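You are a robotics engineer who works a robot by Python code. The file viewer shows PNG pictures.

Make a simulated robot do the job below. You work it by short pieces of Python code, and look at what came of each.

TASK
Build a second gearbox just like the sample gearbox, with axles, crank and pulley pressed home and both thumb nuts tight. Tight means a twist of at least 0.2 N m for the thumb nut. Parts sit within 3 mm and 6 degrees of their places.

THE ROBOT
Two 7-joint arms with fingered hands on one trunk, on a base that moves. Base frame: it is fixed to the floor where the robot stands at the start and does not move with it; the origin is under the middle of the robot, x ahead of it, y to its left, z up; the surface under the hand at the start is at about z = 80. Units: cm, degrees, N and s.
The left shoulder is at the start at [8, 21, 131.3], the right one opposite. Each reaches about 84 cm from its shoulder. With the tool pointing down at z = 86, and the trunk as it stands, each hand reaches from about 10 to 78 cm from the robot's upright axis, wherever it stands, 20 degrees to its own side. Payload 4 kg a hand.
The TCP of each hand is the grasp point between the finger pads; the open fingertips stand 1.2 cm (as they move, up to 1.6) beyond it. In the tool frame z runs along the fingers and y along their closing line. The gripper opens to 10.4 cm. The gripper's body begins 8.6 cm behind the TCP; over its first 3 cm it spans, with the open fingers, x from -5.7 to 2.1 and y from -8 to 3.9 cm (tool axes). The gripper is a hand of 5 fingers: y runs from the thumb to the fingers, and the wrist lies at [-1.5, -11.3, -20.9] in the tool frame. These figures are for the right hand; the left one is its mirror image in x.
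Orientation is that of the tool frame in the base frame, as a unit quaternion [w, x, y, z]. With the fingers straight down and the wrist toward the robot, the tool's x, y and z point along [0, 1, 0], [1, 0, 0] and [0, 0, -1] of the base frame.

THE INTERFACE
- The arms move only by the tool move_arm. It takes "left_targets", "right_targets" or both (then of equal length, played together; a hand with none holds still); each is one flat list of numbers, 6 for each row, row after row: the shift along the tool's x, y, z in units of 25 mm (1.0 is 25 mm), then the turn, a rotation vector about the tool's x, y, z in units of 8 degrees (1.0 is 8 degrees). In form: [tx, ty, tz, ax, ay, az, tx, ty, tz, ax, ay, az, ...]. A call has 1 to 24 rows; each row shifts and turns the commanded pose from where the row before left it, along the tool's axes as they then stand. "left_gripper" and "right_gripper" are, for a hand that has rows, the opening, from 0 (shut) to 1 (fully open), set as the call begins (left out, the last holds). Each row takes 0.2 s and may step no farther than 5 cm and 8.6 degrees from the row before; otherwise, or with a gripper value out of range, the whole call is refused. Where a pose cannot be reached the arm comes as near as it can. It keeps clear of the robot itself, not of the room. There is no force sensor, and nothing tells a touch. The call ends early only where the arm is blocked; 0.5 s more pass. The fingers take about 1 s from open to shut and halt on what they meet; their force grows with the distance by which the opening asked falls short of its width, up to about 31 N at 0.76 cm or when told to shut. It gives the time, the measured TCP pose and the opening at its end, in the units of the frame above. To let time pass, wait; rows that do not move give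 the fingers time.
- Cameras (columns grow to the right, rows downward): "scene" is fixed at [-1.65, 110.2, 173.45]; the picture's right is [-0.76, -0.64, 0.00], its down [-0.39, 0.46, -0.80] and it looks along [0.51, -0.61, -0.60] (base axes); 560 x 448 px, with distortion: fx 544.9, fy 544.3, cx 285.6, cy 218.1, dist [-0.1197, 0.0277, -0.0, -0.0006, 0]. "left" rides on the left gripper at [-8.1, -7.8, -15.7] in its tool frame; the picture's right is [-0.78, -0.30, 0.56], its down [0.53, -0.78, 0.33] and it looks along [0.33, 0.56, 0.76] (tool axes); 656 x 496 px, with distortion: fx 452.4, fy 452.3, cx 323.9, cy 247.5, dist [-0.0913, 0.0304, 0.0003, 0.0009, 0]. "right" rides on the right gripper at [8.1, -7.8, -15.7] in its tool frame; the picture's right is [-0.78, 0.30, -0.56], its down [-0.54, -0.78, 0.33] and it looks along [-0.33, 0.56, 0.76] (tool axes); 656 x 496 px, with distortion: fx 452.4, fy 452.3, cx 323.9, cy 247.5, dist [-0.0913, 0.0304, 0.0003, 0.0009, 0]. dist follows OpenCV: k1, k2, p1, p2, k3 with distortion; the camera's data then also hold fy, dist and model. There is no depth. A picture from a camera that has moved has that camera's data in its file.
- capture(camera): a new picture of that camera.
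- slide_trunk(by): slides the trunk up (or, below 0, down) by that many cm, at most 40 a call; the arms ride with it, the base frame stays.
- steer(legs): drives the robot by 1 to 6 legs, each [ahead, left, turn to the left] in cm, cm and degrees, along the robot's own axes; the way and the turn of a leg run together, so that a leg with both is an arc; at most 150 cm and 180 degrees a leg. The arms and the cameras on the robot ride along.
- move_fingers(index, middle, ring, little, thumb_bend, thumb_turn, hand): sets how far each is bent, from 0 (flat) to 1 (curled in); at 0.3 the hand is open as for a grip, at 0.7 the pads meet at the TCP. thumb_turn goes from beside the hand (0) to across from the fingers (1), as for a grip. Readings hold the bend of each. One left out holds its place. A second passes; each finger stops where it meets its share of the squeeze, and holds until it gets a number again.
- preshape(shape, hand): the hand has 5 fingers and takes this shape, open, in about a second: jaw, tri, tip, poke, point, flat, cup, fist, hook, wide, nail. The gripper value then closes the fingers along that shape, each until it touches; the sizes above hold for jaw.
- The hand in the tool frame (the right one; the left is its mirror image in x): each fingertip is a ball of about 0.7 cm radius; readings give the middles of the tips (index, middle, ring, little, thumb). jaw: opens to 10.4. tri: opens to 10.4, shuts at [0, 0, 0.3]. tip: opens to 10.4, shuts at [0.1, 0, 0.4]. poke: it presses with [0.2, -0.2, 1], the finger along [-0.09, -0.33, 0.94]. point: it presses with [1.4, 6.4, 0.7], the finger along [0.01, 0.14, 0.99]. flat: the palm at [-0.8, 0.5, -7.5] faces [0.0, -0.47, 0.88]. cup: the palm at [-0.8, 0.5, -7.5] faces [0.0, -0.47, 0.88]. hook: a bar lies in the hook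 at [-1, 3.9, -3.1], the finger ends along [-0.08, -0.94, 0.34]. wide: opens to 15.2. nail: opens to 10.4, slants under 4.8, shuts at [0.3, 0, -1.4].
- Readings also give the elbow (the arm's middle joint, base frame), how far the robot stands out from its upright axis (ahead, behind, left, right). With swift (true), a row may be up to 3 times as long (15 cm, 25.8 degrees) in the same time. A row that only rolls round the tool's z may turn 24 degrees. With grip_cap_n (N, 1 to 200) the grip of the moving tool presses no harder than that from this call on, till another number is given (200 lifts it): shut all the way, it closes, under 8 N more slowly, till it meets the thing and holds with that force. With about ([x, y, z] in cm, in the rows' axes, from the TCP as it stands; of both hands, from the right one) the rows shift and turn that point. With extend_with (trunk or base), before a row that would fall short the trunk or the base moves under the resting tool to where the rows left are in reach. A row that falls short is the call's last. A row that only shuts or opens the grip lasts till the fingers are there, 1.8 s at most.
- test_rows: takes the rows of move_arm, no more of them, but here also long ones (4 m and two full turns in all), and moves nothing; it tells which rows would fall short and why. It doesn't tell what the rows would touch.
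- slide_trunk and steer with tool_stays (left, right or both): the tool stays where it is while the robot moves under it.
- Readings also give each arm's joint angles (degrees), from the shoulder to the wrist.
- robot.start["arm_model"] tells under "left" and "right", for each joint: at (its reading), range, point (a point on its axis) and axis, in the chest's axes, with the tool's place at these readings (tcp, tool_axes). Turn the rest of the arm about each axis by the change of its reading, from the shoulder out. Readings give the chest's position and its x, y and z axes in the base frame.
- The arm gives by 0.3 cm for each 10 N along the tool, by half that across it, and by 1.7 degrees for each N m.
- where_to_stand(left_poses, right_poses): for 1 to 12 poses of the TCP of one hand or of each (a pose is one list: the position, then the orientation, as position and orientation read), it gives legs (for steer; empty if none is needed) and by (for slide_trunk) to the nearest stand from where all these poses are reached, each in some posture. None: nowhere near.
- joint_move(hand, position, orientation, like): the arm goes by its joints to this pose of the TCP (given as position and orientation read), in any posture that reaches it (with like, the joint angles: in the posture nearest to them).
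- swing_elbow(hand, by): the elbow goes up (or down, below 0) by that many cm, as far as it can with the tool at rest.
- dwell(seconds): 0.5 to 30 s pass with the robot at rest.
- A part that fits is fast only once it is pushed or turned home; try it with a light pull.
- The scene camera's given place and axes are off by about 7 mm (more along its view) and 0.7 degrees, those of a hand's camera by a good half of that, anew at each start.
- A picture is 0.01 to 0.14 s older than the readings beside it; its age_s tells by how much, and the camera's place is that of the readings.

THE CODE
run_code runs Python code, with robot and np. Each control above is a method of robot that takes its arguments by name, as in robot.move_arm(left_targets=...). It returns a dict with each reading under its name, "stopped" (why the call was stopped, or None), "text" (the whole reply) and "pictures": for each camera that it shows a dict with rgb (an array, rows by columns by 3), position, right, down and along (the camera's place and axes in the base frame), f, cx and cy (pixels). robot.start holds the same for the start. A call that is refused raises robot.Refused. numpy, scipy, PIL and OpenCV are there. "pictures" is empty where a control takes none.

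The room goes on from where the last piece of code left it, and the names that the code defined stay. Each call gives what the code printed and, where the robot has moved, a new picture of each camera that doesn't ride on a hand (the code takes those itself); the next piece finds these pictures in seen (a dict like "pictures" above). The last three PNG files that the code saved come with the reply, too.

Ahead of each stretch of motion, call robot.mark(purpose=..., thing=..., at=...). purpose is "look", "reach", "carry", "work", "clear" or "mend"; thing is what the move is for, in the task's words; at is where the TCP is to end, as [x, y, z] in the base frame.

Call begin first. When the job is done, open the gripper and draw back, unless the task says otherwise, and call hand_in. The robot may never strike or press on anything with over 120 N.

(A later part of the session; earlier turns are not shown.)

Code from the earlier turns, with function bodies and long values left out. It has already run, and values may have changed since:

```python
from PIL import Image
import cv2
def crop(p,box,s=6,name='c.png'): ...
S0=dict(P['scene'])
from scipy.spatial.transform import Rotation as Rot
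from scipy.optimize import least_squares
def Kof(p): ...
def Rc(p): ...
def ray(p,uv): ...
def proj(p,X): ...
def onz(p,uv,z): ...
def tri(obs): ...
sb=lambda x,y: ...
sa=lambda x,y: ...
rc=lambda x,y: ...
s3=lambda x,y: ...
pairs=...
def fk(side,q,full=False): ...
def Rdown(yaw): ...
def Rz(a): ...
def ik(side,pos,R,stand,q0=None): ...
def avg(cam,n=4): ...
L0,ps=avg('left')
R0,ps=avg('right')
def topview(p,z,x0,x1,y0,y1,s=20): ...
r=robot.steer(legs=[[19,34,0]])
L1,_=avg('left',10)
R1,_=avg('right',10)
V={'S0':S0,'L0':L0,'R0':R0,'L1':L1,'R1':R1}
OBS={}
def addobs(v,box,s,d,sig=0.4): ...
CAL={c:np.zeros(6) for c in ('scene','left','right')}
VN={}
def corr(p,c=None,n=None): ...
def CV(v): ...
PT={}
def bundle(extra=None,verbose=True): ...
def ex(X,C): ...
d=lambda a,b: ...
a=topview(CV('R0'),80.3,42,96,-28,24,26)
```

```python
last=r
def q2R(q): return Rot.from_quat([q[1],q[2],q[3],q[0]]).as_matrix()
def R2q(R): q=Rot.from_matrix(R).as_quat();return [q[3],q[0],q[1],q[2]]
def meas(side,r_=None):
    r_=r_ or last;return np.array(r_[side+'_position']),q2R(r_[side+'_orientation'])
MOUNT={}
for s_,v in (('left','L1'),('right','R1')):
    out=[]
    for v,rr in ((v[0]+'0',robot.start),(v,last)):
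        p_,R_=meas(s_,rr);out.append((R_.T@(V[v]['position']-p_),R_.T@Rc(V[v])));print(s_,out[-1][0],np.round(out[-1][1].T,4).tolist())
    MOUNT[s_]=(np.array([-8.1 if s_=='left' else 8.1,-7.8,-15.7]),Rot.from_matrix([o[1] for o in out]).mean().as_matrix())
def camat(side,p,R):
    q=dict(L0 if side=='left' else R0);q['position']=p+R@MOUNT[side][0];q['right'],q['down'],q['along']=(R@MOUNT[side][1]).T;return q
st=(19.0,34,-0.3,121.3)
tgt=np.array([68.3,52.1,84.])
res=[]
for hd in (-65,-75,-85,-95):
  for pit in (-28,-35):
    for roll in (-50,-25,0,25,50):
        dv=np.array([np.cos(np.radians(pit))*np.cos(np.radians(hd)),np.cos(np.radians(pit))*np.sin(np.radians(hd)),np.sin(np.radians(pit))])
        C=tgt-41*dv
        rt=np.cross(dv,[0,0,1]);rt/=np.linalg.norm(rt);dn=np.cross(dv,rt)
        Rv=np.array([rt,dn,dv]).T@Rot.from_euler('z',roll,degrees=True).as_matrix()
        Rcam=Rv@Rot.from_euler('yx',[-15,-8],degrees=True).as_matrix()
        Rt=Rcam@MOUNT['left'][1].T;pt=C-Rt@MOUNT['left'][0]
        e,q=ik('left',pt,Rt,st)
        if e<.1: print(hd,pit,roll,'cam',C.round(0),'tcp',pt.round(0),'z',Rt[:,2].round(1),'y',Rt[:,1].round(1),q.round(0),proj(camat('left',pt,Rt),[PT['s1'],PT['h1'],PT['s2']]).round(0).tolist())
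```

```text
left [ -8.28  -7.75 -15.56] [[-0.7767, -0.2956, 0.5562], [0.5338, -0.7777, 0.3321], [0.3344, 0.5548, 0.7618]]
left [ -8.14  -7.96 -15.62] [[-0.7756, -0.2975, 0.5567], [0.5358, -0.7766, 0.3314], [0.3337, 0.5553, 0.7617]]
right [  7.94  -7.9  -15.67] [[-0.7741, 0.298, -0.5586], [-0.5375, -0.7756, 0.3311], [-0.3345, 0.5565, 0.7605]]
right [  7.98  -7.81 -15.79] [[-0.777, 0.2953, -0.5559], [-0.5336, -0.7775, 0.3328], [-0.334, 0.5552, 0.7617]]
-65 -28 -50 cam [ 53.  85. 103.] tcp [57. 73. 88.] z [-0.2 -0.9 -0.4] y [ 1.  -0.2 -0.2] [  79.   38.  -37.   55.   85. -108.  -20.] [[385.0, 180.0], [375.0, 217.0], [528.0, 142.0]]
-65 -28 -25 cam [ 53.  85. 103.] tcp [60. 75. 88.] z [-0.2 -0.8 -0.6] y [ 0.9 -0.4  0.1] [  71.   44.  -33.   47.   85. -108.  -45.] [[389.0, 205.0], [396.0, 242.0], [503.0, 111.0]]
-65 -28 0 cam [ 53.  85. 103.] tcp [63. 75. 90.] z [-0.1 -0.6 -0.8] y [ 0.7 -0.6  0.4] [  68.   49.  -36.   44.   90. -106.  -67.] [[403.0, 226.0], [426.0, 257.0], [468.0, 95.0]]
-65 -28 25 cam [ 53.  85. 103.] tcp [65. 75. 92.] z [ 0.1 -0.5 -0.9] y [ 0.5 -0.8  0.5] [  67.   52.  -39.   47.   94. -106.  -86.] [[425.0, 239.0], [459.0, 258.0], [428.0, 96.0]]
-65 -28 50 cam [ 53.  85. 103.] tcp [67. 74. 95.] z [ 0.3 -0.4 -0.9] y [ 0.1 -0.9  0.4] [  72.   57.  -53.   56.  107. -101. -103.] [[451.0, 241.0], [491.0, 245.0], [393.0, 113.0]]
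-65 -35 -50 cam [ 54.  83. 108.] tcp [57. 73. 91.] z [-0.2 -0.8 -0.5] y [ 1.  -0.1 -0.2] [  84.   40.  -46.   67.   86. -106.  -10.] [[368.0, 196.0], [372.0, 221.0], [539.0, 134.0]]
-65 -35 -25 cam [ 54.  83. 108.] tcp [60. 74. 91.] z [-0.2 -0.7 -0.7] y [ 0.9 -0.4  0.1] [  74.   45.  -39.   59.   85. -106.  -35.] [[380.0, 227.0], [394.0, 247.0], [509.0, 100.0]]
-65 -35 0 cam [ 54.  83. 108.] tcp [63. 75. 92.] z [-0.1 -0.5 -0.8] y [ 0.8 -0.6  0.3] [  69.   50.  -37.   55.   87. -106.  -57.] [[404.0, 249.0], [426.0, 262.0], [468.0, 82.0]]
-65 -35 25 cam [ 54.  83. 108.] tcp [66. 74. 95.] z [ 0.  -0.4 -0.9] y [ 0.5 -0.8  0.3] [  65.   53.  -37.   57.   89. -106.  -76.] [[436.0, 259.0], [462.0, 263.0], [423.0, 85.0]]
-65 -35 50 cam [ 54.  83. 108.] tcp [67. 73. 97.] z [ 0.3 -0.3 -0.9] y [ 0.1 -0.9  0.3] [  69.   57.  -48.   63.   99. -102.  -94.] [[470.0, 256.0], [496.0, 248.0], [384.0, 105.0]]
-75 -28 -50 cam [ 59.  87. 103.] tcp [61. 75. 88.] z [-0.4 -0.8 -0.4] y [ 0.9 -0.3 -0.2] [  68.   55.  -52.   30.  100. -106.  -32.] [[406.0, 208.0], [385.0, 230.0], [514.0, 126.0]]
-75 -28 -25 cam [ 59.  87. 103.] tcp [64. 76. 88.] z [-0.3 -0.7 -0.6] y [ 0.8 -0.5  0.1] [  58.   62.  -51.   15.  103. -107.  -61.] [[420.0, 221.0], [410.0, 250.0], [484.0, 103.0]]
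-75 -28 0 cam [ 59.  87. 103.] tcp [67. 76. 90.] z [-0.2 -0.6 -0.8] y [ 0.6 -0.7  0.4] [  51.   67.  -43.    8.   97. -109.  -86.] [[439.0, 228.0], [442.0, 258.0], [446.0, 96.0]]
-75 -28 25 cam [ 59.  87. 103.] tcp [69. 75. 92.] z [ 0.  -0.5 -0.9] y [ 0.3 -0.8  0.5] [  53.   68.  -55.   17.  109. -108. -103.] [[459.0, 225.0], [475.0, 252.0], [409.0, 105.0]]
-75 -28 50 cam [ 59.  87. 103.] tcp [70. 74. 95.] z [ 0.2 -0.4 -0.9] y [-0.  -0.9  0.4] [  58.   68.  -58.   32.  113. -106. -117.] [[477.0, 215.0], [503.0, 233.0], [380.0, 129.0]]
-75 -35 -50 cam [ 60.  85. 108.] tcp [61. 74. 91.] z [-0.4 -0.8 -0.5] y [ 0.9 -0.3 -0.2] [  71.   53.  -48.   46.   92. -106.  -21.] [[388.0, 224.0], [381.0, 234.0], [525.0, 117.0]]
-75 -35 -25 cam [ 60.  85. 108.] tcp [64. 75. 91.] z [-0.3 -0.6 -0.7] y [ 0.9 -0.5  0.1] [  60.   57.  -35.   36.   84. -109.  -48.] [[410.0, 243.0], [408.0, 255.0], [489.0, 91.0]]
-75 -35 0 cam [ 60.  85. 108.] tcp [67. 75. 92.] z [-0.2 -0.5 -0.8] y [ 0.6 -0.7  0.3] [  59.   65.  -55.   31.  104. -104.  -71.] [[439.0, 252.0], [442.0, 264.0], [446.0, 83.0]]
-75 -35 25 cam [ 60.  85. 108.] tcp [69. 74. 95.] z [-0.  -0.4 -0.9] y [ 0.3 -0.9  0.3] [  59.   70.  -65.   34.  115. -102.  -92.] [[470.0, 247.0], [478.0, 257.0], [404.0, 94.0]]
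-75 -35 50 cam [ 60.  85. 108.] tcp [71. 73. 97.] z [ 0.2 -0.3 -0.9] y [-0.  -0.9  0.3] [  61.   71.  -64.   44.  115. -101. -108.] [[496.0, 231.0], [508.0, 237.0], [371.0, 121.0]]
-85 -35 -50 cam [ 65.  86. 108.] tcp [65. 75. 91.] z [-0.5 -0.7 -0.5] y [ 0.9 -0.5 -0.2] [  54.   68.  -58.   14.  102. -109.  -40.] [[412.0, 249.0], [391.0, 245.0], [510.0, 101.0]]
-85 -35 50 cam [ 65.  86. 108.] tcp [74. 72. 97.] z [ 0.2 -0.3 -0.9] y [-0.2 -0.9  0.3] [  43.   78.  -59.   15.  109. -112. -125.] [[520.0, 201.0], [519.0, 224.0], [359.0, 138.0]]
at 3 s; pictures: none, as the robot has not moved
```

```python
HP=np.array([[0,-6.8,1.1],[0,7.4,1.1],[5,7,-2],[5.8,4,-8.6],[-2,4,-8.6],[5.7,-8,-11],[-2,-8,-11],[-8.1,-7.8,-15.7],[1.5,-11.3,-20.9],[0,-6.5,-5]])
def handpts(side,p,R): return p+(HP*([1,1,1] if side=='left' else [-1,1,1]))@R.T
rh=np.vstack([handpts('right',np.array([65.3,64.4,z]),Rdown(y)) for z in (87,95) for y in (-20,13.6,50)])
for hd in (-25,-35,-45):
  for pit in (-18,-25):
    for roll in (-75,-50,-25,0,25):
        dv=np.array([np.cos(np.radians(pit))*np.cos(np.radians(hd)),np.cos(np.radians(pit))*np.sin(np.radians(hd)),np.sin(np.radians(pit))])
        C=tgt-39*dv
        rt=np.cross(dv,[0,0,1]);rt/=np.linalg.norm(rt);dn=np.cross(dv,rt)
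        Rv=np.array([rt,dn,dv]).T@Rot.from_euler('z',roll,degrees=True).as_matrix()
        Rcam=Rv@Rot.from_euler('yx',[-17,-8],degrees=True).as_matrix()
        Rt=Rcam@MOUNT['left'][1].T;pt=C-Rt@MOUNT['left'][0]
        e,q=ik('left',pt,Rt,st);h=handpts('left',pt,Rt)
        el=fk('left',q,True)[2][3]+[19.7,34,121.3]
        if e<.1: print(hd,pit,roll,'cam',C.round(0),'tcp',pt.round(0),'z',Rt[:,2].round(1),'y',Rt[:,1].round(1),q.round(0),'el',el.round(0),'minz %.0f'%h[:,2].min(),'d %.0f'%np.linalg.norm(h[:,None]-rh[None],axis=2).min(),proj(camat('left',pt,Rt),[PT['s1'],PT['s2']]).round(0).tolist())
```

```text
-25 -18 -75 cam [35. 68. 96.] tcp [46. 58. 84.] z [ 0.6 -0.8 -0.1] y [ 0.7  0.5 -0.4] [ 31. -37.  28. 101.  94. -76.  -2.] el [11. 44. 99.] minz 77 d 8 [[433.0, 28.0], [551.0, 264.0]]
-25 -18 -50 cam [35. 68. 96.] tcp [47. 61. 83.] z [ 0.5 -0.8 -0.3] y [ 0.9  0.5 -0.1] [ 21. -31.  37.  96.  96. -77. -24.] el [12. 48. 97.] minz 78 d 6 [[372.0, 60.0], [582.0, 219.0]]
-25 -18 -25 cam [35. 68. 96.] tcp [49. 64. 83.] z [ 0.4 -0.7 -0.5] y [0.9 0.4 0.3] [ 15. -25.  46.  95.  94. -81. -43.] el [15. 50. 95.] minz 81 d 4 [[330.0, 112.0], [590.0, 165.0]]
-25 -18 0 cam [35. 68. 96.] tcp [50. 66. 85.] z [ 0.5 -0.6 -0.7] y [0.9 0.1 0.5] [ 10. -18.  54.  96.  91. -87. -61.] el [17. 52. 93.] minz 81 d 3 [[314.0, 173.0], [572.0, 113.0]]
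-25 -18 25 cam [35. 68. 96.] tcp [52. 68. 88.] z [ 0.5 -0.3 -0.8] y [ 0.7 -0.2  0.6] [-13. -27.  67. 101. 100. -77. -79.] el [13. 56. 95.] minz 83 d 1 [[324.0, 233.0], [532.0, 75.0]]
-25 -25 -75 cam [ 36.  67. 100.] tcp [46. 58. 87.] z [ 0.5 -0.8 -0.2] y [ 0.7  0.6 -0.5] [ 33. -40.  29. 113.  85. -76.   9.] el [11. 43. 99.] minz 80 d 7 [[417.0, 34.0], [560.0, 263.0]]
-25 -25 -50 cam [ 36.  67. 100.] tcp [47. 61. 86.] z [ 0.4 -0.8 -0.4] y [ 0.8  0.5 -0.1] [ 25. -32.  37. 108.  86. -78. -13.] el [12. 47. 97.] minz 81 d 5 [[360.0, 72.0], [591.0, 214.0]]
-25 -25 -25 cam [ 36.  67. 100.] tcp [49. 64. 86.] z [ 0.4 -0.7 -0.6] y [0.9 0.3 0.2] [ 13. -26.  48. 106.  87. -80. -32.] el [14. 50. 95.] minz 84 d 3 [[325.0, 126.0], [596.0, 157.0]]
-25 -25 0 cam [ 36.  67. 100.] tcp [51. 66. 88.] z [ 0.4 -0.5 -0.8] y [0.9 0.1 0.4] [  9. -17.  56. 106.  82. -88. -50.] el [18. 52. 93.] minz 84 d 3 [[315.0, 188.0], [574.0, 103.0]]
-25 -25 25 cam [ 36.  67. 100.] tcp [53. 68. 90.] z [ 0.4 -0.3 -0.8] y [ 0.8 -0.3  0.5] [-21. -28.  73. 109.  92. -75. -66.] el [13. 58. 95.] minz 86 d 2 [[330.0, 247.0], [530.0, 66.0]]
-35 -18 -75 cam [38. 73. 96.] tcp [47. 61. 84.] z [ 0.4 -0.9 -0.1] y [ 0.8  0.4 -0.4] [ 11. -26.  47.  93.  92. -86.   2.] el [13. 51. 95.] minz 77 d 7 [[430.0, 47.0], [549.0, 245.0]]
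-35 -18 -50 cam [38. 73. 96.] tcp [49. 64. 83.] z [ 0.3 -0.9 -0.3] y [ 0.9  0.4 -0.1] [  2. -17.  60.  87.  88. -91. -21.] el [18. 53. 93.] minz 78 d 5 [[377.0, 77.0], [571.0, 202.0]]
-35 -18 -25 cam [38. 73. 96.] tcp [51. 67. 83.] z [ 0.3 -0.8 -0.5] y [0.9 0.2 0.3] [  39.    0.   39.   83.   72. -107.  -44.] el [27. 53. 91.] minz 81 d 2 [[342.0, 124.0], [572.0, 154.0]]
-35 -18 0 cam [38. 73. 96.] tcp [53. 69. 85.] z [ 0.4 -0.6 -0.7] y [ 0.9 -0.1  0.5] [  61.    5.   14.   84.   73. -107.  -63.] el [28. 55. 91.] minz 81 d 3 [[329.0, 179.0], [551.0, 111.0]]
-35 -18 25 cam [38. 73. 96.] tcp [55. 70. 88.] z [ 0.5 -0.4 -0.8] y [ 0.7 -0.4  0.6] [  61.    8.   11.   88.   75. -108.  -80.] el [29. 57. 91.] minz 83 d 2 [[340.0, 233.0], [512.0, 82.0]]
-35 -25 -75 cam [ 39.  72. 100.] tcp [48. 61. 87.] z [ 0.4 -0.9 -0.2] y [ 0.8  0.4 -0.5] [ 18. -25.  45. 104.  82. -90.  12.] el [15. 49. 95.] minz 80 d 6 [[411.0, 54.0], [560.0, 244.0]]
-35 -25 -50 cam [ 39.  72. 100.] tcp [49. 64. 86.] z [ 0.3 -0.9 -0.4] y [ 0.9  0.4 -0.1] [  5. -17.  59.  98.  81. -93. -11.] el [18. 52. 93.] minz 81 d 3 [[363.0, 91.0], [582.0, 196.0]]
-35 -25 -25 cam [ 39.  72. 100.] tcp [51. 67. 86.] z [ 0.3 -0.8 -0.6] y [1.  0.2 0.2] [  34.    0.   41.   94.   68. -107.  -36.] el [27. 53. 91.] minz 84 d 1 [[335.0, 142.0], [579.0, 144.0]]
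-35 -25 0 cam [ 39.  72. 100.] tcp [53. 69. 88.] z [ 0.3 -0.6 -0.8] y [ 0.9 -0.1  0.4] [  62.    6.   10.   94.   69. -108.  -54.] el [28. 56. 91.] minz 84 d 3 [[330.0, 198.0], [553.0, 99.0]]
-35 -25 25 cam [ 39.  72. 100.] tcp [56. 70. 90.] z [ 0.4 -0.4 -0.8] y [ 0.8 -0.4  0.5] [  58.   10.   11.   96.   71. -109.  -71.] el [30. 57. 91.] minz 86 d 3 [[348.0, 249.0], [509.0, 72.0]]
-45 -18 -75 cam [42. 78. 96.] tcp [49. 65. 84.] z [ 0.2 -1.  -0.1] y [ 0.9  0.3 -0.4] [  39.    0.   39.   82.   66. -114.   -1.] el [27. 53. 91.] minz 77 d 6 [[431.0, 72.0], [546.0, 225.0]]
-45 -18 -50 cam [42. 78. 96.] tcp [51. 68. 83.] z [ 0.2 -0.9 -0.3] y [ 1.   0.2 -0.1] [  67.    7.    8.   74.   67. -112.  -25.] el [28. 57. 91.] minz 78 d 4 [[388.0, 98.0], [560.0, 185.0]]
-45 -18 -25 cam [42. 78. 96.] tcp [54. 70. 83.] z [ 0.2 -0.8 -0.5] y [1.  0.  0.3] [  71.   14.   -1.   69.   71. -109.  -46.] el [29. 60. 92.] minz 81 d 4 [[360.0, 138.0], [554.0, 144.0]]
-45 -18 0 cam [42. 78. 96.] tcp [56. 72. 85.] z [ 0.2 -0.7 -0.7] y [ 0.8 -0.2  0.5] [  73.   18.   -9.   69.   77. -107.  -65.] el [29. 62. 92.] minz 81 d 5 [[351.0, 184.0], [529.0, 110.0]]
-45 -18 25 cam [42. 78. 96.] tcp [58. 72. 88.] z [ 0.4 -0.5 -0.8] y [ 0.6 -0.5  0.6] [  79.   22.  -21.   73.   84. -105.  -82.] el [29. 64. 93.] minz 83 d 5 [[362.0, 228.0], [492.0, 90.0]]
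-45 -25 -75 cam [ 43.  77. 100.] tcp [49. 65. 87.] z [ 0.2 -1.  -0.2] y [ 0.8  0.3 -0.5] [  -8.   -4.   80.   93.   68. -111.    9.] el [25. 53. 91.] minz 80 d 4 [[408.0, 81.0], [559.0, 223.0]]
-45 -25 -50 cam [ 43.  77. 100.] tcp [51. 67. 86.] z [ 0.1 -0.9 -0.4] y [ 1.   0.2 -0.1] [  66.    7.    7.   85.   64. -113.  -17.] el [28. 56. 91.] minz 81 d 2 [[371.0, 115.0], [571.0, 178.0]]
-45 -25 -25 cam [ 43.  77. 100.] tcp [54. 70. 86.] z [ 0.1 -0.8 -0.6] y [1.  0.  0.2] [  73.   13.   -6.   80.   69. -109.  -37.] el [29. 60. 92.] minz 84 d 3 [[352.0, 159.0], [561.0, 133.0]]
-45 -25 0 cam [ 43.  77. 100.] tcp [57. 71. 88.] z [ 0.2 -0.6 -0.8] y [ 0.9 -0.2  0.4] [  72.   19.  -10.   79.   73. -108.  -56.] el [30. 62. 92.] minz 84 d 5 [[352.0, 206.0], [531.0, 97.0]]
-45 -25 25 cam [ 43.  77. 100.] tcp [59. 72. 90.] z [ 0.3 -0.4 -0.8] y [ 0.7 -0.5  0.5] [  76.   23.  -19.   82.   79. -105.  -73.] el [29. 65. 93.] minz 86 d 3 [[372.0, 248.0], [488.0, 79.0]]
at 3 s; pictures: none, as the robot has not moved
```

```python
robot.mark(purpose='reach',thing='axle',at=[68.2,26.5,104.6])
last=robot.slide_trunk(by=-10);print(last['text'])
V['L2'],_=avg('left');V['R2'],_=avg('right')
last=robot.preshape(shape='tri',hand='right');print(last['text'])
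R2b,_=avg('right')
crop(V['L2'],(0,0,656,496),2,'a.png');crop(R2b,(0,0,656,496),2,'b.png')
```

```text
time_s: 4.7
left_position: [58.31, 57.61, 97.62]
left_orientation: [0.0, 0.709, 0.705, -0.001]
left_finger_gap: 10.37
left_shape: jaw
left_bend: [0.3, 0.3, 0.3, 0.3, 0.3, 0.97]
left_fingertips: [[-0.65, 5.75, 0.3], [1.09, 5.91, 0.46], [2.8, 6.09, 0.0], [4.3, 5.68, -1.86], [0.01, -5.87, 0.22]]
left_joint angles: [12.0, 15.5, 0.6, 133.6, 8.1, -112.6, -7.1]
left_elbow: [33.48, 56.05, 91.89]
right_position: [68.05, 26.36, 104.84]
right_orientation: [0.0, 0.709, 0.705, -0.001]
right_finger_gap: 10.33
right_shape: jaw
right_bend: [0.3, 0.3, 0.3, 0.3, 0.3, 0.97]
right_fingertips: [[0.62, 5.87, 0.23], [-1.0, 5.93, 0.38], [-2.77, 5.89, 0.04], [-4.36, 5.72, -1.91], [-0.03, -5.96, 0.23]]
right_joint angles: [-47.2, 48.9, 30.7, 108.1, -35.5, -108.5, -6.5]
right_elbow: [40.87, 29.31, 100.31]
trunk travel left (down, up): [-58.8, 25.2]
robot x, y, heading: [19.41, 33.94, -0.4]
stands out: [56.4, 27.0, 30.1, 30.0]
chest position: [19.56, 33.94, 121.28]
chest axes: [[1.0, -0.0044, -0.002], [0.0044, 1.0, -0.0007], [0.002, 0.0007, 1.0]]
time_s: 5.6
left_position: [58.27, 57.64, 97.59]
left_orientation: [0.0, 0.709, 0.705, -0.001]
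left_finger_gap: 10.37
left_shape: jaw
left_bend: [0.3, 0.3, 0.3, 0.3, 0.3, 0.97]
left_fingertips: [[-0.65, 5.75, 0.3], [1.09, 5.91, 0.46], [2.8, 6.09, 0.0], [4.3, 5.68, -1.86], [0.01, -5.87, 0.22]]
left_joint angles: [12.1, 15.5, 0.7, 133.6, 8.1, -112.6, -7.2]
left_elbow: [33.21, 56.31, 91.72]
right_position: [68.13, 26.32, 104.7]
right_orientation: [0.0, 0.709, 0.705, -0.001]
right_finger_gap: 10.2
right_shape: tri
right_bend: [0.31, 0.3, 0.93, 0.93, 0.3, 0.97]
right_fingertips: [[0.83, 5.82, 0.31], [-0.89, 5.97, 0.34], [-2.5, -0.67, -5.27], [-3.63, -0.92, -5.76], [-0.03, -5.96, 0.23]]
right_joint angles: [-47.3, 48.8, 30.7, 108.0, -35.4, -108.4, -6.4]
right_elbow: [40.87, 29.31, 100.31]
trunk travel left (down, up): [-58.8, 25.2]
robot x, y, heading: [19.41, 33.94, -0.4]
stands out: [56.4, 27.0, 30.2, 30.0]
chest position: [19.56, 33.94, 121.28]
chest axes: [[1.0, -0.0044, -0.0021], [0.0044, 1.0, -0.0007], [0.0021, 0.0007, 1.0]]
at 6 s; pictures: scene, a.png, b.png
```

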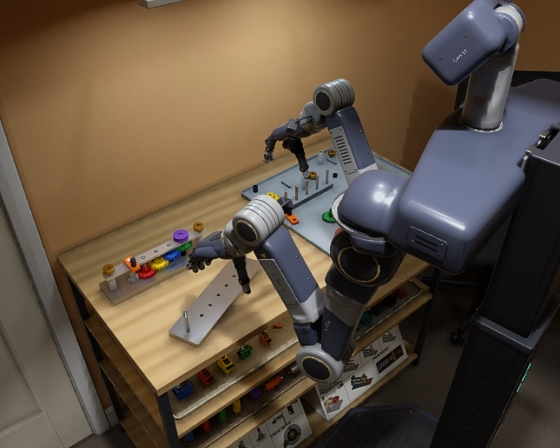

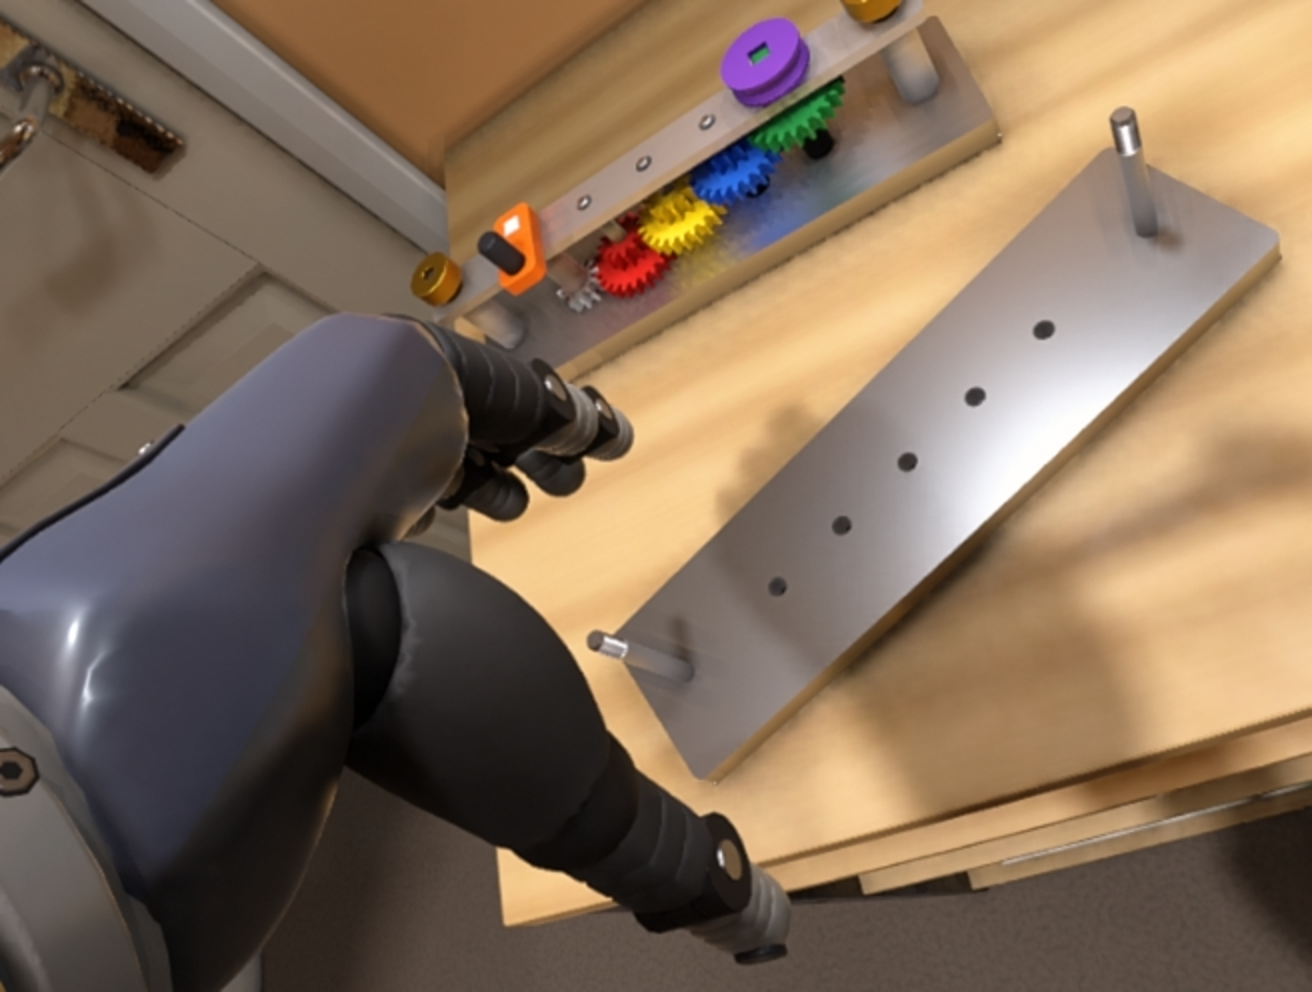

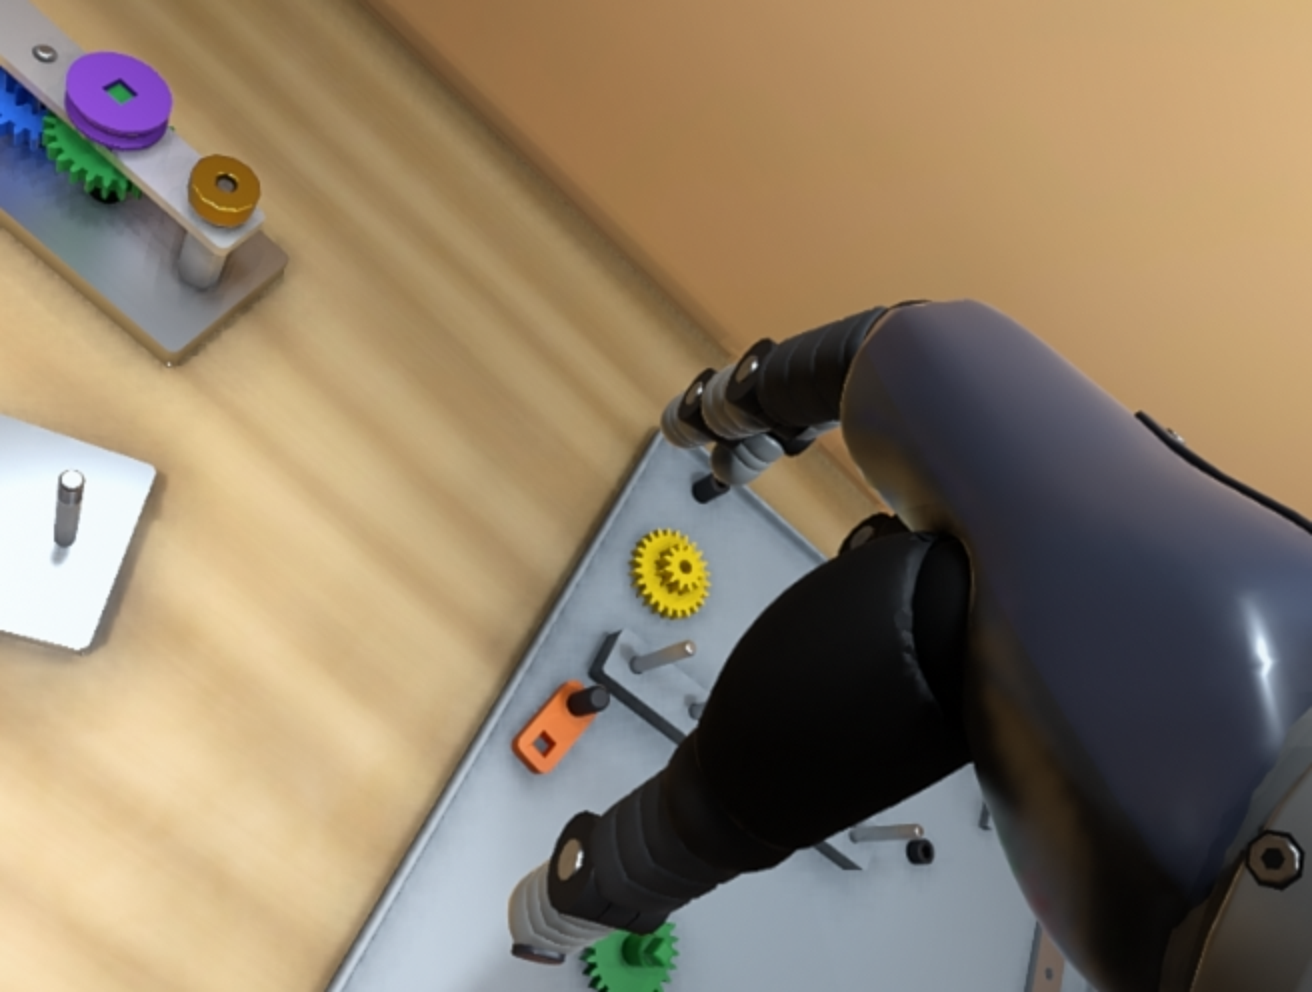

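```python
from scipy import ndimage as ndi
def blob(p,uv,r,dark=True):
    g=p['rgb'].astype(float).mean(2);uv=np.array(uv,float)
    for it in range(4):
        R_=int(r*1.9)+2;x0,y0=int(round(uv[0])),int(round(uv[1]))
        yy,xx=np.mgrid[y0-R_:y0+R_+1,x0-R_:x0+R_+1];w=g[np.clip(yy,0,g.shape[0]-1),np.clip(xx,0,g.shape[1]-1)]
        dd=np.hypot(xx-uv[0],yy-uv[1]);bg=np.median(w[(dd>r*1.35)&(dd<r*1.9)]);v=(bg-w) if dark else (w-bg)
        pk=np.percentile(v[dd<r*.9],40);m=np.clip((v/pk-.25)/.5,0,1)*(dd<r*1.45)
        uv=np.array([(m*xx).sum(),(m*yy).sum()])/m.sum()
    return uv
def holesobs(v,ks=('h1','h2','h3','h4','h5')):
    for k in ks:
        q=CV(v);uv=proj(q,PT[k])[0];r_=.37*q['f']/np.linalg.norm(PT[k]-q['position'])
        u=blob(q,uv,r_);OBS[(v,k)]=(u,.2);print(v,k,(u-uv).round(1),end='; ')
    print()
holesobs('L1');holesobs('L2')
addobs('L2',(0,0),2,{'Spul':(758,55),'Sax2':(584,202),'Sax3':(643,163),'Sax4':(707,121),'Scr':(512,224),'s2':(1123,116),'s1':(594,640)},.5)
addobs('R2',(0,0),2,{'Sax4':(44,53),'Spul':(119,91),'SnutR':(227,183),'s2':(71,479),'yellow':(685,567),'ax1':(690,648),'crankhole':(544,745),'ax5':(918,830),'spS':(926,851)},.5)
def ex(X,C):
    o=[]
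    for g in [['h1','h2','h3','h4','h5'],['s1','s2'],['ax1','ax2','ax3','ax4','ax5'],['red','yellow','blue'],['nut1','nut2'],['post1','post2'],['Sax2','Sax3','Sax4'],['SnutL','SnutR']]:
        z=np.array([X[k][2] for k in g]);o+=list((z-z.mean())/.02)
    for i in (2,3,4): o+=list((X['h%d'%(i-1)]+X['h%d'%(i+1)]-2*X['h%d'%i])/.005)
    o.append((np.linalg.norm(X['h1']-X['h5'])-14.4)/.01)
    o+=list(((X['s1']+X['s2'])/2-X['h3'])[:2]/.01)
    a=(X['h5']-X['h1'])[:2]/14.4;b=(X['s2']-X['s1'])[:2];o.append((a[0]*b[1]-a[1]*b[0])/.01)
    return o
bundle(ex)
CMD={'left':(np.array([58.25,57.62,97.6]),Rdown(-0.35)),'right':(np.array([68.15,26.37,104.7]),Rdown(-0.35))}
LOG=[]
def path(side,wps,n=None,v=3.6,w=7.0,ease=True,start=None):
    p0,R0_=start or CMD[side];P_=[p0]+[np.array(a[0],float) for a in wps];R_=[R0_]+[a[1] for a in wps]
    seg=[max(np.linalg.norm(P_[i+1]-P_[i])/v,np.degrees(Rot.from_matrix(R_[i].T@R_[i+1]).magnitude())/w,1e-6) for i in range(len(wps))]
    tot=sum(seg);cs=np.r_[0,np.cumsum(seg)]
    if n is None: n=max(1,int(np.ceil(tot*(1.15 if ease and tot>2 else 1)-1e-6)))
    wt=np.ones(n)
    if ease and n>=4: wt[0]=wt[-1]=.5
    s=np.cumsum(wt)/wt.sum()*tot;out=[]
    for t in s:
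        i=min(np.searchsorted(cs,t-1e-9)-1,len(seg)-1);i=max(i,0);f=(t-cs[i])/seg[i]
        out.append((P_[i]+f*(P_[i+1]-P_[i]),R_[i]@Rot.from_rotvec(f*Rot.from_matrix(R_[i].T@R_[i+1]).as_rotvec()).as_matrix()))
    return out
def rows(side,ps):
    p,R=CMD[side];o=[]
    for p2,R2 in ps:
        o+=list(R.T@(p2-p)/2.5)+list(np.degrees(Rot.from_matrix(R.T@R2).as_rotvec())/8);p,R=p2,R2
    return [float(x) for x in o]
def yawof(R): return np.degrees(np.arctan2(R[1,1],R[0,1]))
def status(side='right'):
    p,R=meas(side);c,Rc_=CMD[side]
    print('%s t=%.1f cmd'%(side[0],last['time_s']),c,'yaw %.1f'%yawof(Rc_),'err',p-c,'rot',np.degrees(Rot.from_matrix(R@Rc_.T).as_rotvec()).round(1),'gap',last[side+'_finger_gap'],'tips',[last[side+'_fingertips'][i] for i in (0,1,4)],'STOP '+str(last['stopped']) if last['stopped'] else '')
def run(right=None,left=None,rg=None,lg=None,quiet=False,**kw):
    global last
    a=dict(kw)
    if right and left:
        n=max(len(right),len(left));right=right+[right[-1]]*(n-len(right));left=left+[left[-1]]*(n-len(left))
    if right: a['right_targets']=rows('right',right)
    if left: a['left_targets']=rows('left',left)
    if rg is not None: a['right_gripper']=float(rg)
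    if lg is not None: a['left_gripper']=float(lg)
    last=robot.move_arm(**a)
    for s_,ps in (('right',right),('left',left)):
        if ps:
            CMD[s_]=ps[-1];LOG.append((s_,ps[-1],meas(s_),last['stopped']))
            if not quiet or last['stopped']: status(s_)
    if last['stopped']: print(last['text']);raise RuntimeError('stopped')
    return last
def lookpose(hd,pit,roll,dist,off=(-17,-8)):
    dv=np.array([np.cos(np.radians(pit))*np.cos(np.radians(hd)),np.cos(np.radians(pit))*np.sin(np.radians(hd)),np.sin(np.radians(pit))])
    C=tgt-dist*dv;rt=np.cross(dv,[0,0,1]);rt/=np.linalg.norm(rt);dn=np.cross(dv,rt)
    Rcam=np.array([rt,dn,dv]).T@Rot.from_euler('z',roll,degrees=True).as_matrix()@Rot.from_euler('yx',list(off),degrees=True).as_matrix()
    Rt=Rcam@MOUNT['left'][1].T;return C-Rt@MOUNT['left'][0],Rt,C
for a in [(-30,-20,0,45),(-25,-20,10,44),(-20,-20,10,44),(-30,-20,20,45)]:
    pt,Rt,C=lookpose(*a);e,q=ik('left',pt,Rt,st);h=handpts('left',pt,Rt)
    print(a,pt,C,e.round(2),q.round(0),'d',np.linalg.norm(h[:,None]-rh[None],axis=2).min().round(1),h[:3].round(0).tolist(),proj(camat('left',pt,Rt),[PT['s1'],PT['h1'],PT['s2']]).round(0).tolist())
    print(robot.test_rows(left_targets=rows('left',path('left',[(pt,Rt)])))['text'])
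```

```text
L1 h1 [ 0. -0.]; L1 h2 [-0. -0.]; L1 h3 [-0.1 -0. ]; L1 h4 [-0.  -0.1]; L1 h5 [-0.   0.1]; 
L2 h1 [-0.1  0.2]; L2 h2 [-0.1  0.2]; L2 h3 [-0.2  0.3]; L2 h4 [-0.2  0.2]; L2 h5 [-0.1  0.3]; 
scene [-0.32 -0.23 -1.03 -0.69  0.14 -0.07] +- [0.36 0.37 0.35 0.16 0.15 0.14]
left [ 0.08 -0.03 -0.16  0.28  0.21 -0.38] +- [0.2  0.19 0.26 0.16 0.16 0.15]
right [-0.09  0.03  0.16  0.   -0.32  0.09] +- [0.2  0.19 0.26 0.16 0.18 0.13]
L0 [ 0.    0.02 -0.01  0.01 -0.01  0.05] rms 0.4 max 0.8 ax1
L1 [ 0.   -0.01  0.    0.02  0.01 -0.07] rms 0.18 max 0.4 Spul
L2 [-0.   -0.01  0.01 -0.    0.03 -0.01] rms 0.31 max 0.8 Spul
R0 [ 0.01 -0.03  0.02  0.03  0.07  0.04] rms 0.22 max 0.6 green
R1 [ 0.01  0.03 -0.03 -0.06 -0.02 -0.04] rms 0.46 max 0.8 spM
R2 [-0.03  0.    0.02  0.03 -0.08  0.  ] rms 0.32 max 0.7 SnutR
S0 [-0. -0. -0. -0.  0. -0.] rms 0.29 max 0.7 s1
Sax2 [87.33 58.38 86.4 ] [0.26 0.22 0.26]
Sax3 [86.72 54.87 86.4 ] [0.26 0.22 0.26]
Sax4 [86.08 51.3  86.4 ] [0.25 0.22 0.26]
Scr [88.01 61.92 87.67] [0.28 0.23 0.28]
SnutL [89.   67.09 88.17] [0.27 0.24 0.26]
SnutR [84.55 42.5  88.17] [0.25 0.21 0.26]
Spul [85.47 47.75 87.95] [0.25 0.22 0.26]
ax1 [78.87 14.78 86.25] [0.25 0.22 0.27]
ax2 [78.4  10.6  86.24] [0.25 0.23 0.27]
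ax3 [77.81  6.43 86.25] [0.26 0.23 0.27]
ax4 [77.27  2.26 86.25] [0.26 0.23 0.27]
ax5 [76.71 -1.88 86.24] [0.26 0.24 0.27]
blue [59.41 -0.84 81.9 ] [0.25 0.22 0.28]
crankhole [73.24 17.69 80.86] [0.25 0.22 0.28]
green [66.44  9.5  83.34] [0.26 0.22 0.3 ]
h1 [66.55 59.13 81.28] [0.23 0.21 0.25]
h2 [67.39 55.63 81.28] [0.23 0.21 0.25]
h3 [68.23 52.13 81.28] [0.23 0.21 0.24]
h4 [69.06 48.62 81.29] [0.23 0.21 0.24]
h5 [69.9  45.12 81.29] [0.23 0.21 0.25]
knob [75.92 16.81 82.68] [0.27 0.23 0.29]
nut1 [83.04 -2.98 81.81] [0.3  0.24 0.32]
nut2 [ 86.27 -17.71  81.81] [0.31 0.27 0.32]
plateh [ 59.23 -19.67  80.56] [0.29 0.28 0.41]
post1 [81.49  2.94 84.38] [0.28 0.23 0.31]
post2 [ 86.37 -11.61  84.38] [0.31 0.26 0.31]
pulley [56.45 -7.01 81.06] [0.26 0.23 0.35]
red [59.24 13.26 81.9 ] [0.24 0.22 0.28]
s1 [65.31 64.32 87.68] [0.23 0.21 0.25]
s2 [71.14 39.93 87.68] [0.24 0.21 0.25]
spM [91.77 13.74 82.02] [0.29 0.24 0.3 ]
spS [78.28 -8.41 80.97] [0.28 0.24 0.3 ]
white [52.85  7.1  86.24] [0.24 0.21 0.28]
yellow [85.42 14.09 81.9 ] [0.27 0.23 0.28]
(-30, -20, 0, 45) [46.9  70.72 87.77] [31.68 73.24 99.39] 0.11 [ 107.    3.  -21.   93.   76. -115.  -58.] d 6.6 [[41.0, 70.0, 84.0], [54.0, 70.0, 91.0], [54.0, 76.0, 90.0]] [[344.0, 180.0], [402.0, 231.0], [551.0, 117.0]]
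every row is in reach
left fingertips at the last pose, as now bent (base frame): [[51.8, 69.9, 90.7], [52.4, 71.2, 89.8], [52.8, 72.8, 89.2], [52.2, 75.2, 89.7], [41.6, 70.3, 84.9]]
(-25, -20, 10, 44) [46.93 69.1  88.4 ] [30.83 69.57 99.05] 0.0 [   8.  -13.   70.  101.   87. -102.  -64.] d 5.8 [[42.0, 69.0, 84.0], [54.0, 68.0, 92.0], [53.0, 74.0, 92.0]] [[335.0, 198.0], [406.0, 240.0], [549.0, 101.0]]
every row is in reach
left fingertips at the last pose, as now bent (base frame): [[51.6, 68.0, 91.6], [52.3, 69.4, 90.9], [52.6, 71.1, 90.6], [51.9, 73.4, 91.3], [41.9, 69.1, 85.1]]
(-20, -20, 10, 44) [45.53 67.18 88.4 ] [29.45 66.24 99.05] 0.0 [  8. -33.  58. 107. 101. -81. -67.] d 6.9 [[40.0, 67.0, 84.0], [52.0, 67.0, 92.0], [51.0, 73.0, 92.0]] [[330.0, 196.0], [402.0, 238.0], [558.0, 101.0]]
every row is in reach
left fingertips at the last pose, as now bent (base frame): [[50.3, 66.5, 91.6], [50.8, 68.0, 90.9], [51.0, 69.7, 90.6], [50.1, 71.9, 91.3], [40.5, 66.7, 85.1]]
(-30, -20, 20, 45) [48.41 71.83 89.85] [31.68 73.24 99.39] 0.0 [  96.    6.  -12.   96.   79. -115.  -71.] d 5.1 [[44.0, 73.0, 85.0], [55.0, 70.0, 93.0], [55.0, 75.0, 94.0]] [[350.0, 219.0], [422.0, 248.0], [523.0, 92.0]]
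every row is in reach
left fingertips at the last pose, as now bent (base frame): [[52.7, 69.6, 93.1], [53.5, 71.0, 92.8], [54.2, 72.6, 92.8], [53.7, 74.8, 93.8], [43.8, 73.0, 86.3]]
at 6 s; pictures: scene
```

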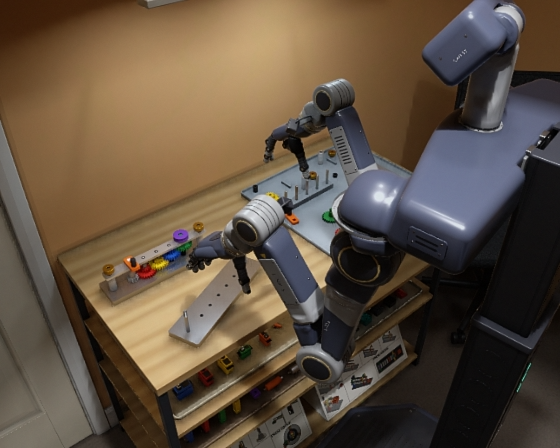

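```python
pt,Rt,C=lookpose(-20,-20,12,44,(-19,-8));LPARK=(pt,Rt)
a=PT['ax1'];tp=[a[0],a[1],90.5]
robot.mark(purpose='reach',thing='axle',at=tp)
pl=path('left',[LPARK]);pr=path('right',[(tp,Rdown(0))],n=len(pl))
print(len(pl),robot.test_rows(left_targets=rows('left',pl),right_targets=rows('right',pr))['text'])
run(right=pr,left=pl,rg=.25);print(last['text'])
V['L3'],_=avg('left');V['R3'],_=avg('right')
crop(V['L3'],(0,0,656,496),2,'a.png');crop(V['R3'],(0,0,656,496),2,'b.png')
```

```text
7 every row is in reach
left fingertips at the last pose, as now bent (base frame): [[50.5, 67.2, 92.1], [50.9, 68.7, 91.5], [51.1, 70.5, 91.3], [50.2, 72.6, 92.1], [40.8, 67.5, 85.4]]
right fingertips at the last pose, as now bent (base frame): [[84.5, 15.5, 90.2], [84.6, 13.8, 90.1], [78.0, 12.2, 95.7], [77.8, 11.0, 96.2], [72.8, 14.7, 90.3]]
r t=8.5 cmd [78.87 14.78 90.5 ] yaw -0.0 err [-0.23  0.05 -0.02] rot [-0.1  0.2  0.3] gap 2.84 tips [[0.89, 2.01, 0.32], [-0.84, 1.99, 0.31], [-0.02, -2.01, 0.36]] 
l t=8.5 cmd [45.75 67.93 88.83] yaw 1.5 err [-0.15 -0.25  0.21] rot [-0.1 -0.1  0.1] gap 10.37 tips [[-0.65, 5.75, 0.3], [1.09, 5.91, 0.46], [0.01, -5.87, 0.22]] 
time_s: 8.5
left_position: [45.6, 67.68, 89.04]
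left_orientation: [0.339, 0.695, 0.63, 0.072]
left_finger_gap: 10.37
left_shape: jaw
left_bend: [0.3, 0.3, 0.3, 0.3, 0.3, 0.97]
left_fingertips: [[-0.65, 5.75, 0.3], [1.09, 5.91, 0.46], [2.8, 6.09, 0.0], [4.3, 5.68, -1.86], [0.01, -5.87, 0.22]]
left_joint angles: [43.9, -15.0, 42.0, 107.8, 85.4, -102.4, -66.8]
left_elbow: [21.66, 47.61, 92.68]
right_position: [78.64, 14.83, 90.48]
right_orientation: [-0.001, 0.705, 0.709, -0.002]
right_finger_gap: 2.84
right_shape: tri
right_bend: [0.6, 0.6, 0.95, 0.96, 0.59, 1.0]
right_fingertips: [[0.89, 2.01, 0.32], [-0.84, 1.99, 0.31], [-2.52, -0.73, -5.66], [-3.6, -0.85, -6.21], [-0.02, -2.01, 0.36]]
right_joint angles: [-29.1, 40.0, 42.6, 85.9, -16.9, -79.7, -17.9]
right_elbow: [42.46, 22.88, 97.3]
left joints allow a turn about the tool's z of: [20.0, -20.0]
right joints allow a turn about the tool's z of: [130.0, -120.0]
trunk travel left (down, up): [-58.8, 25.2]
robot x, y, heading: [19.41, 33.94, -0.4]
stands out: [65.3, 27.0, 47.9, 29.7]
chest position: [19.51, 33.91, 121.31]
chest axes: [[1.0, -0.0044, -0.0016], [0.0044, 1.0, -0.0004], [0.0016, 0.0004, 1.0]]
at 9 s; pictures: scene, a.png, b.png
```

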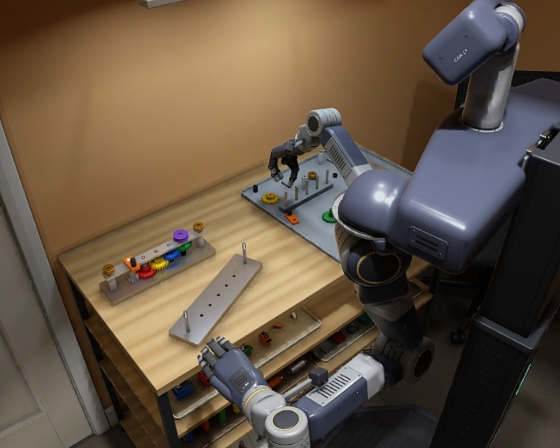

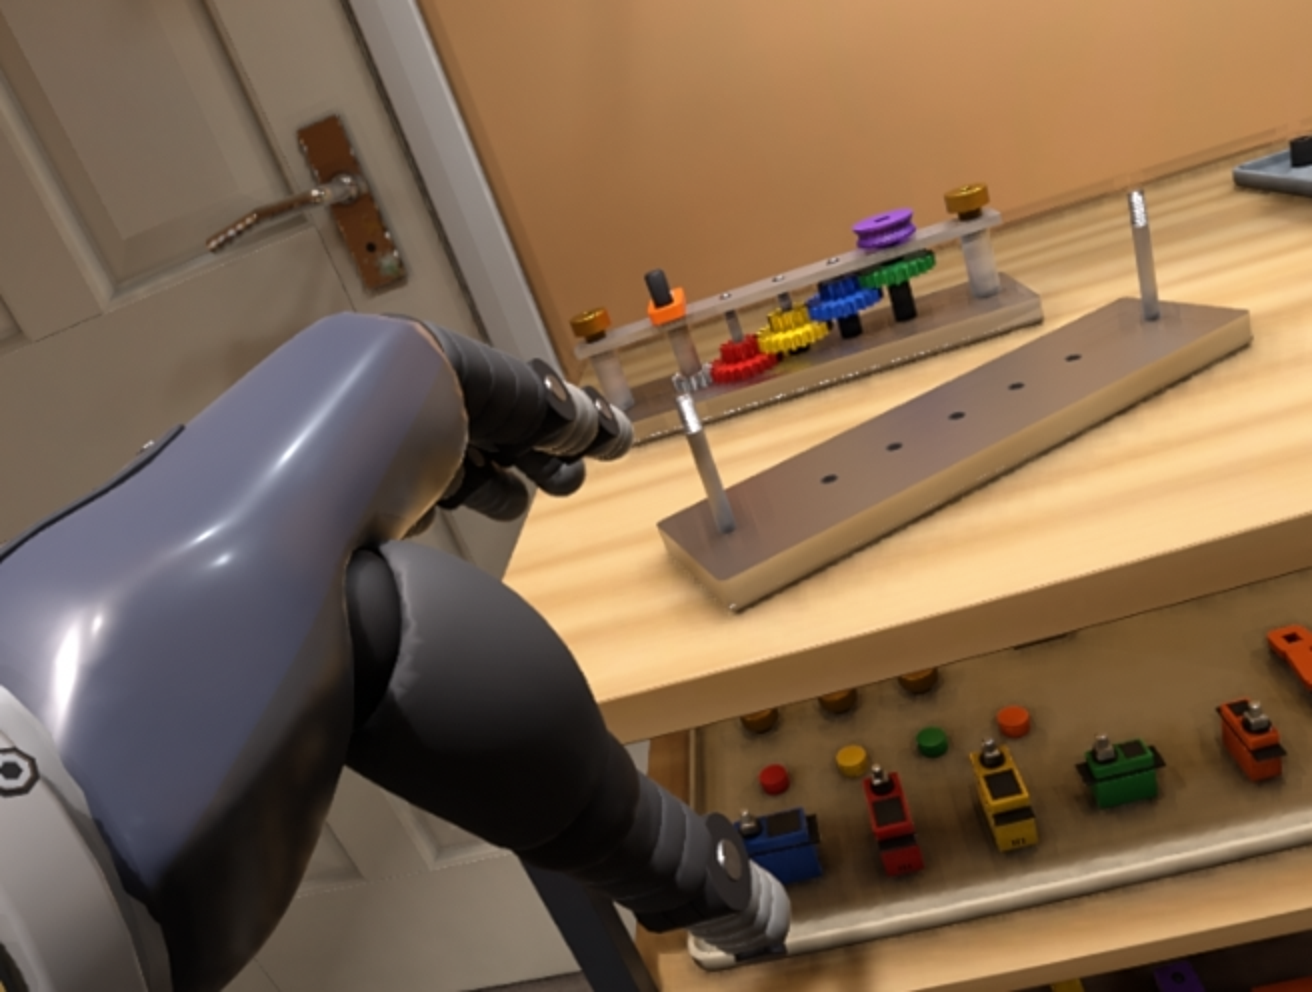

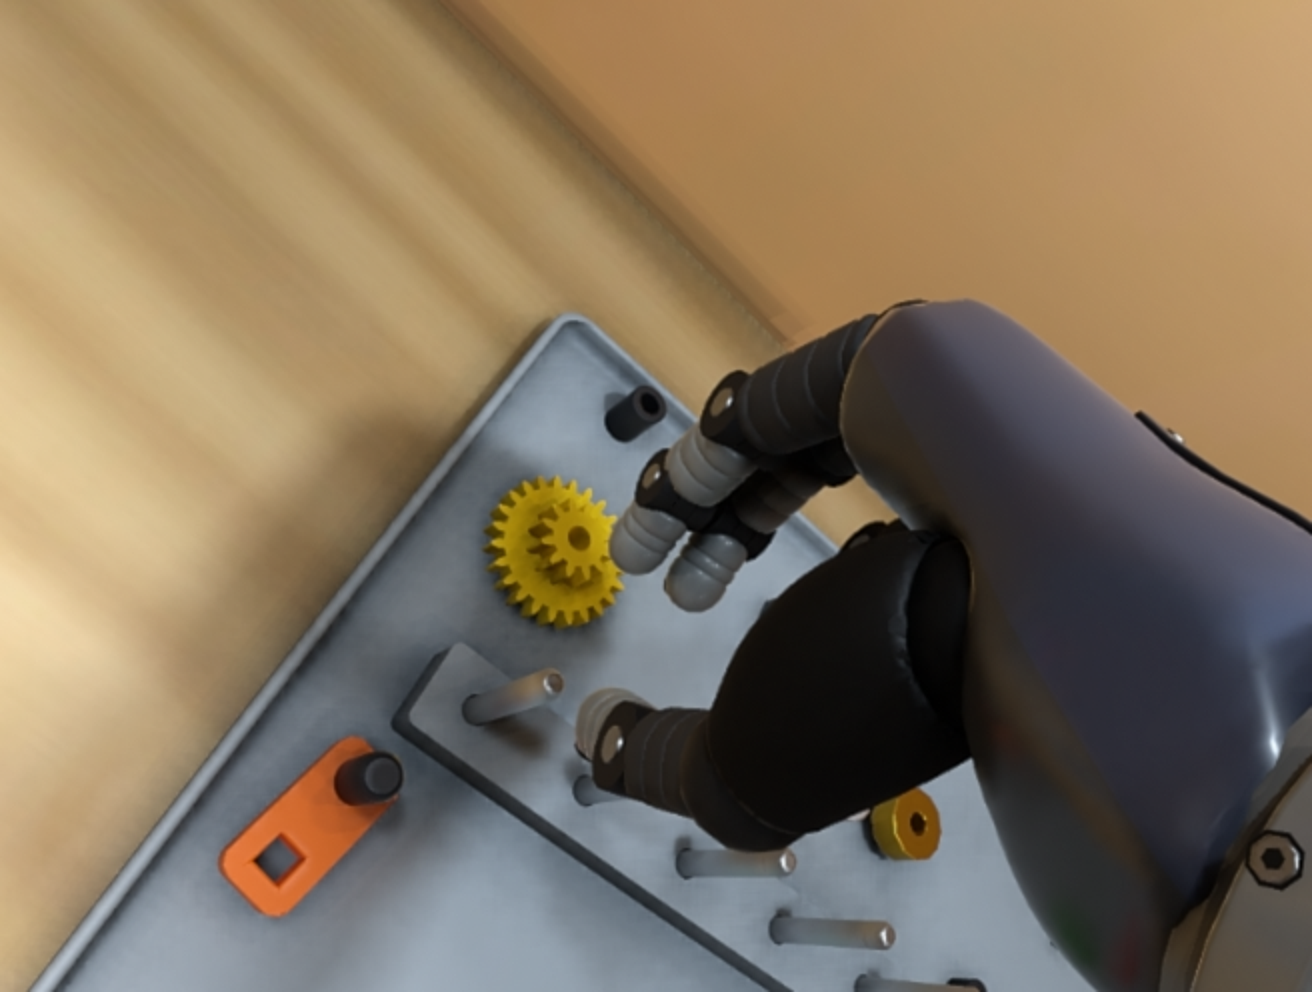

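```python
def show(p,box,s,name,pts=None,polys=None,gamma=1.0):
    a=p['rgb'][box[1]:box[3],box[0]:box[2]]
    if gamma!=1: a=((a/255.)**gamma*255).astype(np.uint8)
    a=cv2.resize(a,None,fx=s,fy=s,interpolation=cv2.INTER_CUBIC).copy()
    T=lambda uv:(np.array(uv)+.5-box[:2])*s-.5
    if pts is not None:
        for uv in np.atleast_2d(pts):
            x,y=np.round(T(uv)).astype(int);cv2.drawMarker(a,(int(x),int(y)),(0,255,255),cv2.MARKER_CROSS,9,1)
    for pl in polys or []: cv2.polylines(a,[np.round(T(pl)*16).astype(np.int32)],False,(0,255,0),1,cv2.LINE_AA,4)
    if name: Image.fromarray(a).save(name)
    return a
def circ(c,r,n=48,R=None):
    t=np.linspace(0,2*np.pi,n+1);o=r*np.c_[np.cos(t),np.sin(t),0*t]
    return np.array(c)+(o if R is None else o@R.T)
def toolof(p,side='right'):
    R=Rc(p)@MOUNT[side][1].T;return p['position']-R@MOUNT[side][0],R
print(toolof(V['R3'])[0],meas('right')[0])
pm,Rm=toolof(V['R3']);q=CV('R3');tips=pm+np.array(last['right_fingertips'])[[0,1,4]]@Rm.T
def ball(q,c,r):
    dv=c-q['position'];dv/=np.linalg.norm(dv);u=np.cross(dv,[0,0,1]);u/=np.linalg.norm(u);return proj(q,circ(c,r,R=np.array([u,np.cross(dv,u),dv]).T))
show(q,(180,180,480,490),4,'b.png',proj(q,[PT[k] for k in ['ax1','ax3','ax4','yellow','spM','crankhole','knob','nut1']]),[ball(q,t,.7) for t in tips])
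V['L3'],_=avg('left',10)
q=CV('L3');show(q,(270,80,640,320),4,'a.png',proj(q,[PT[k] for k in PT if k[0] in 'Shs' and k[:2]!='sp']))
show(q,(275,80,525,220),6,'c.png',gamma=.8);
```

```text
[78.57 14.66 90.49] [78.64 14.83 90.48]
at 9 s; pictures: b.png, a.png, c.png
```

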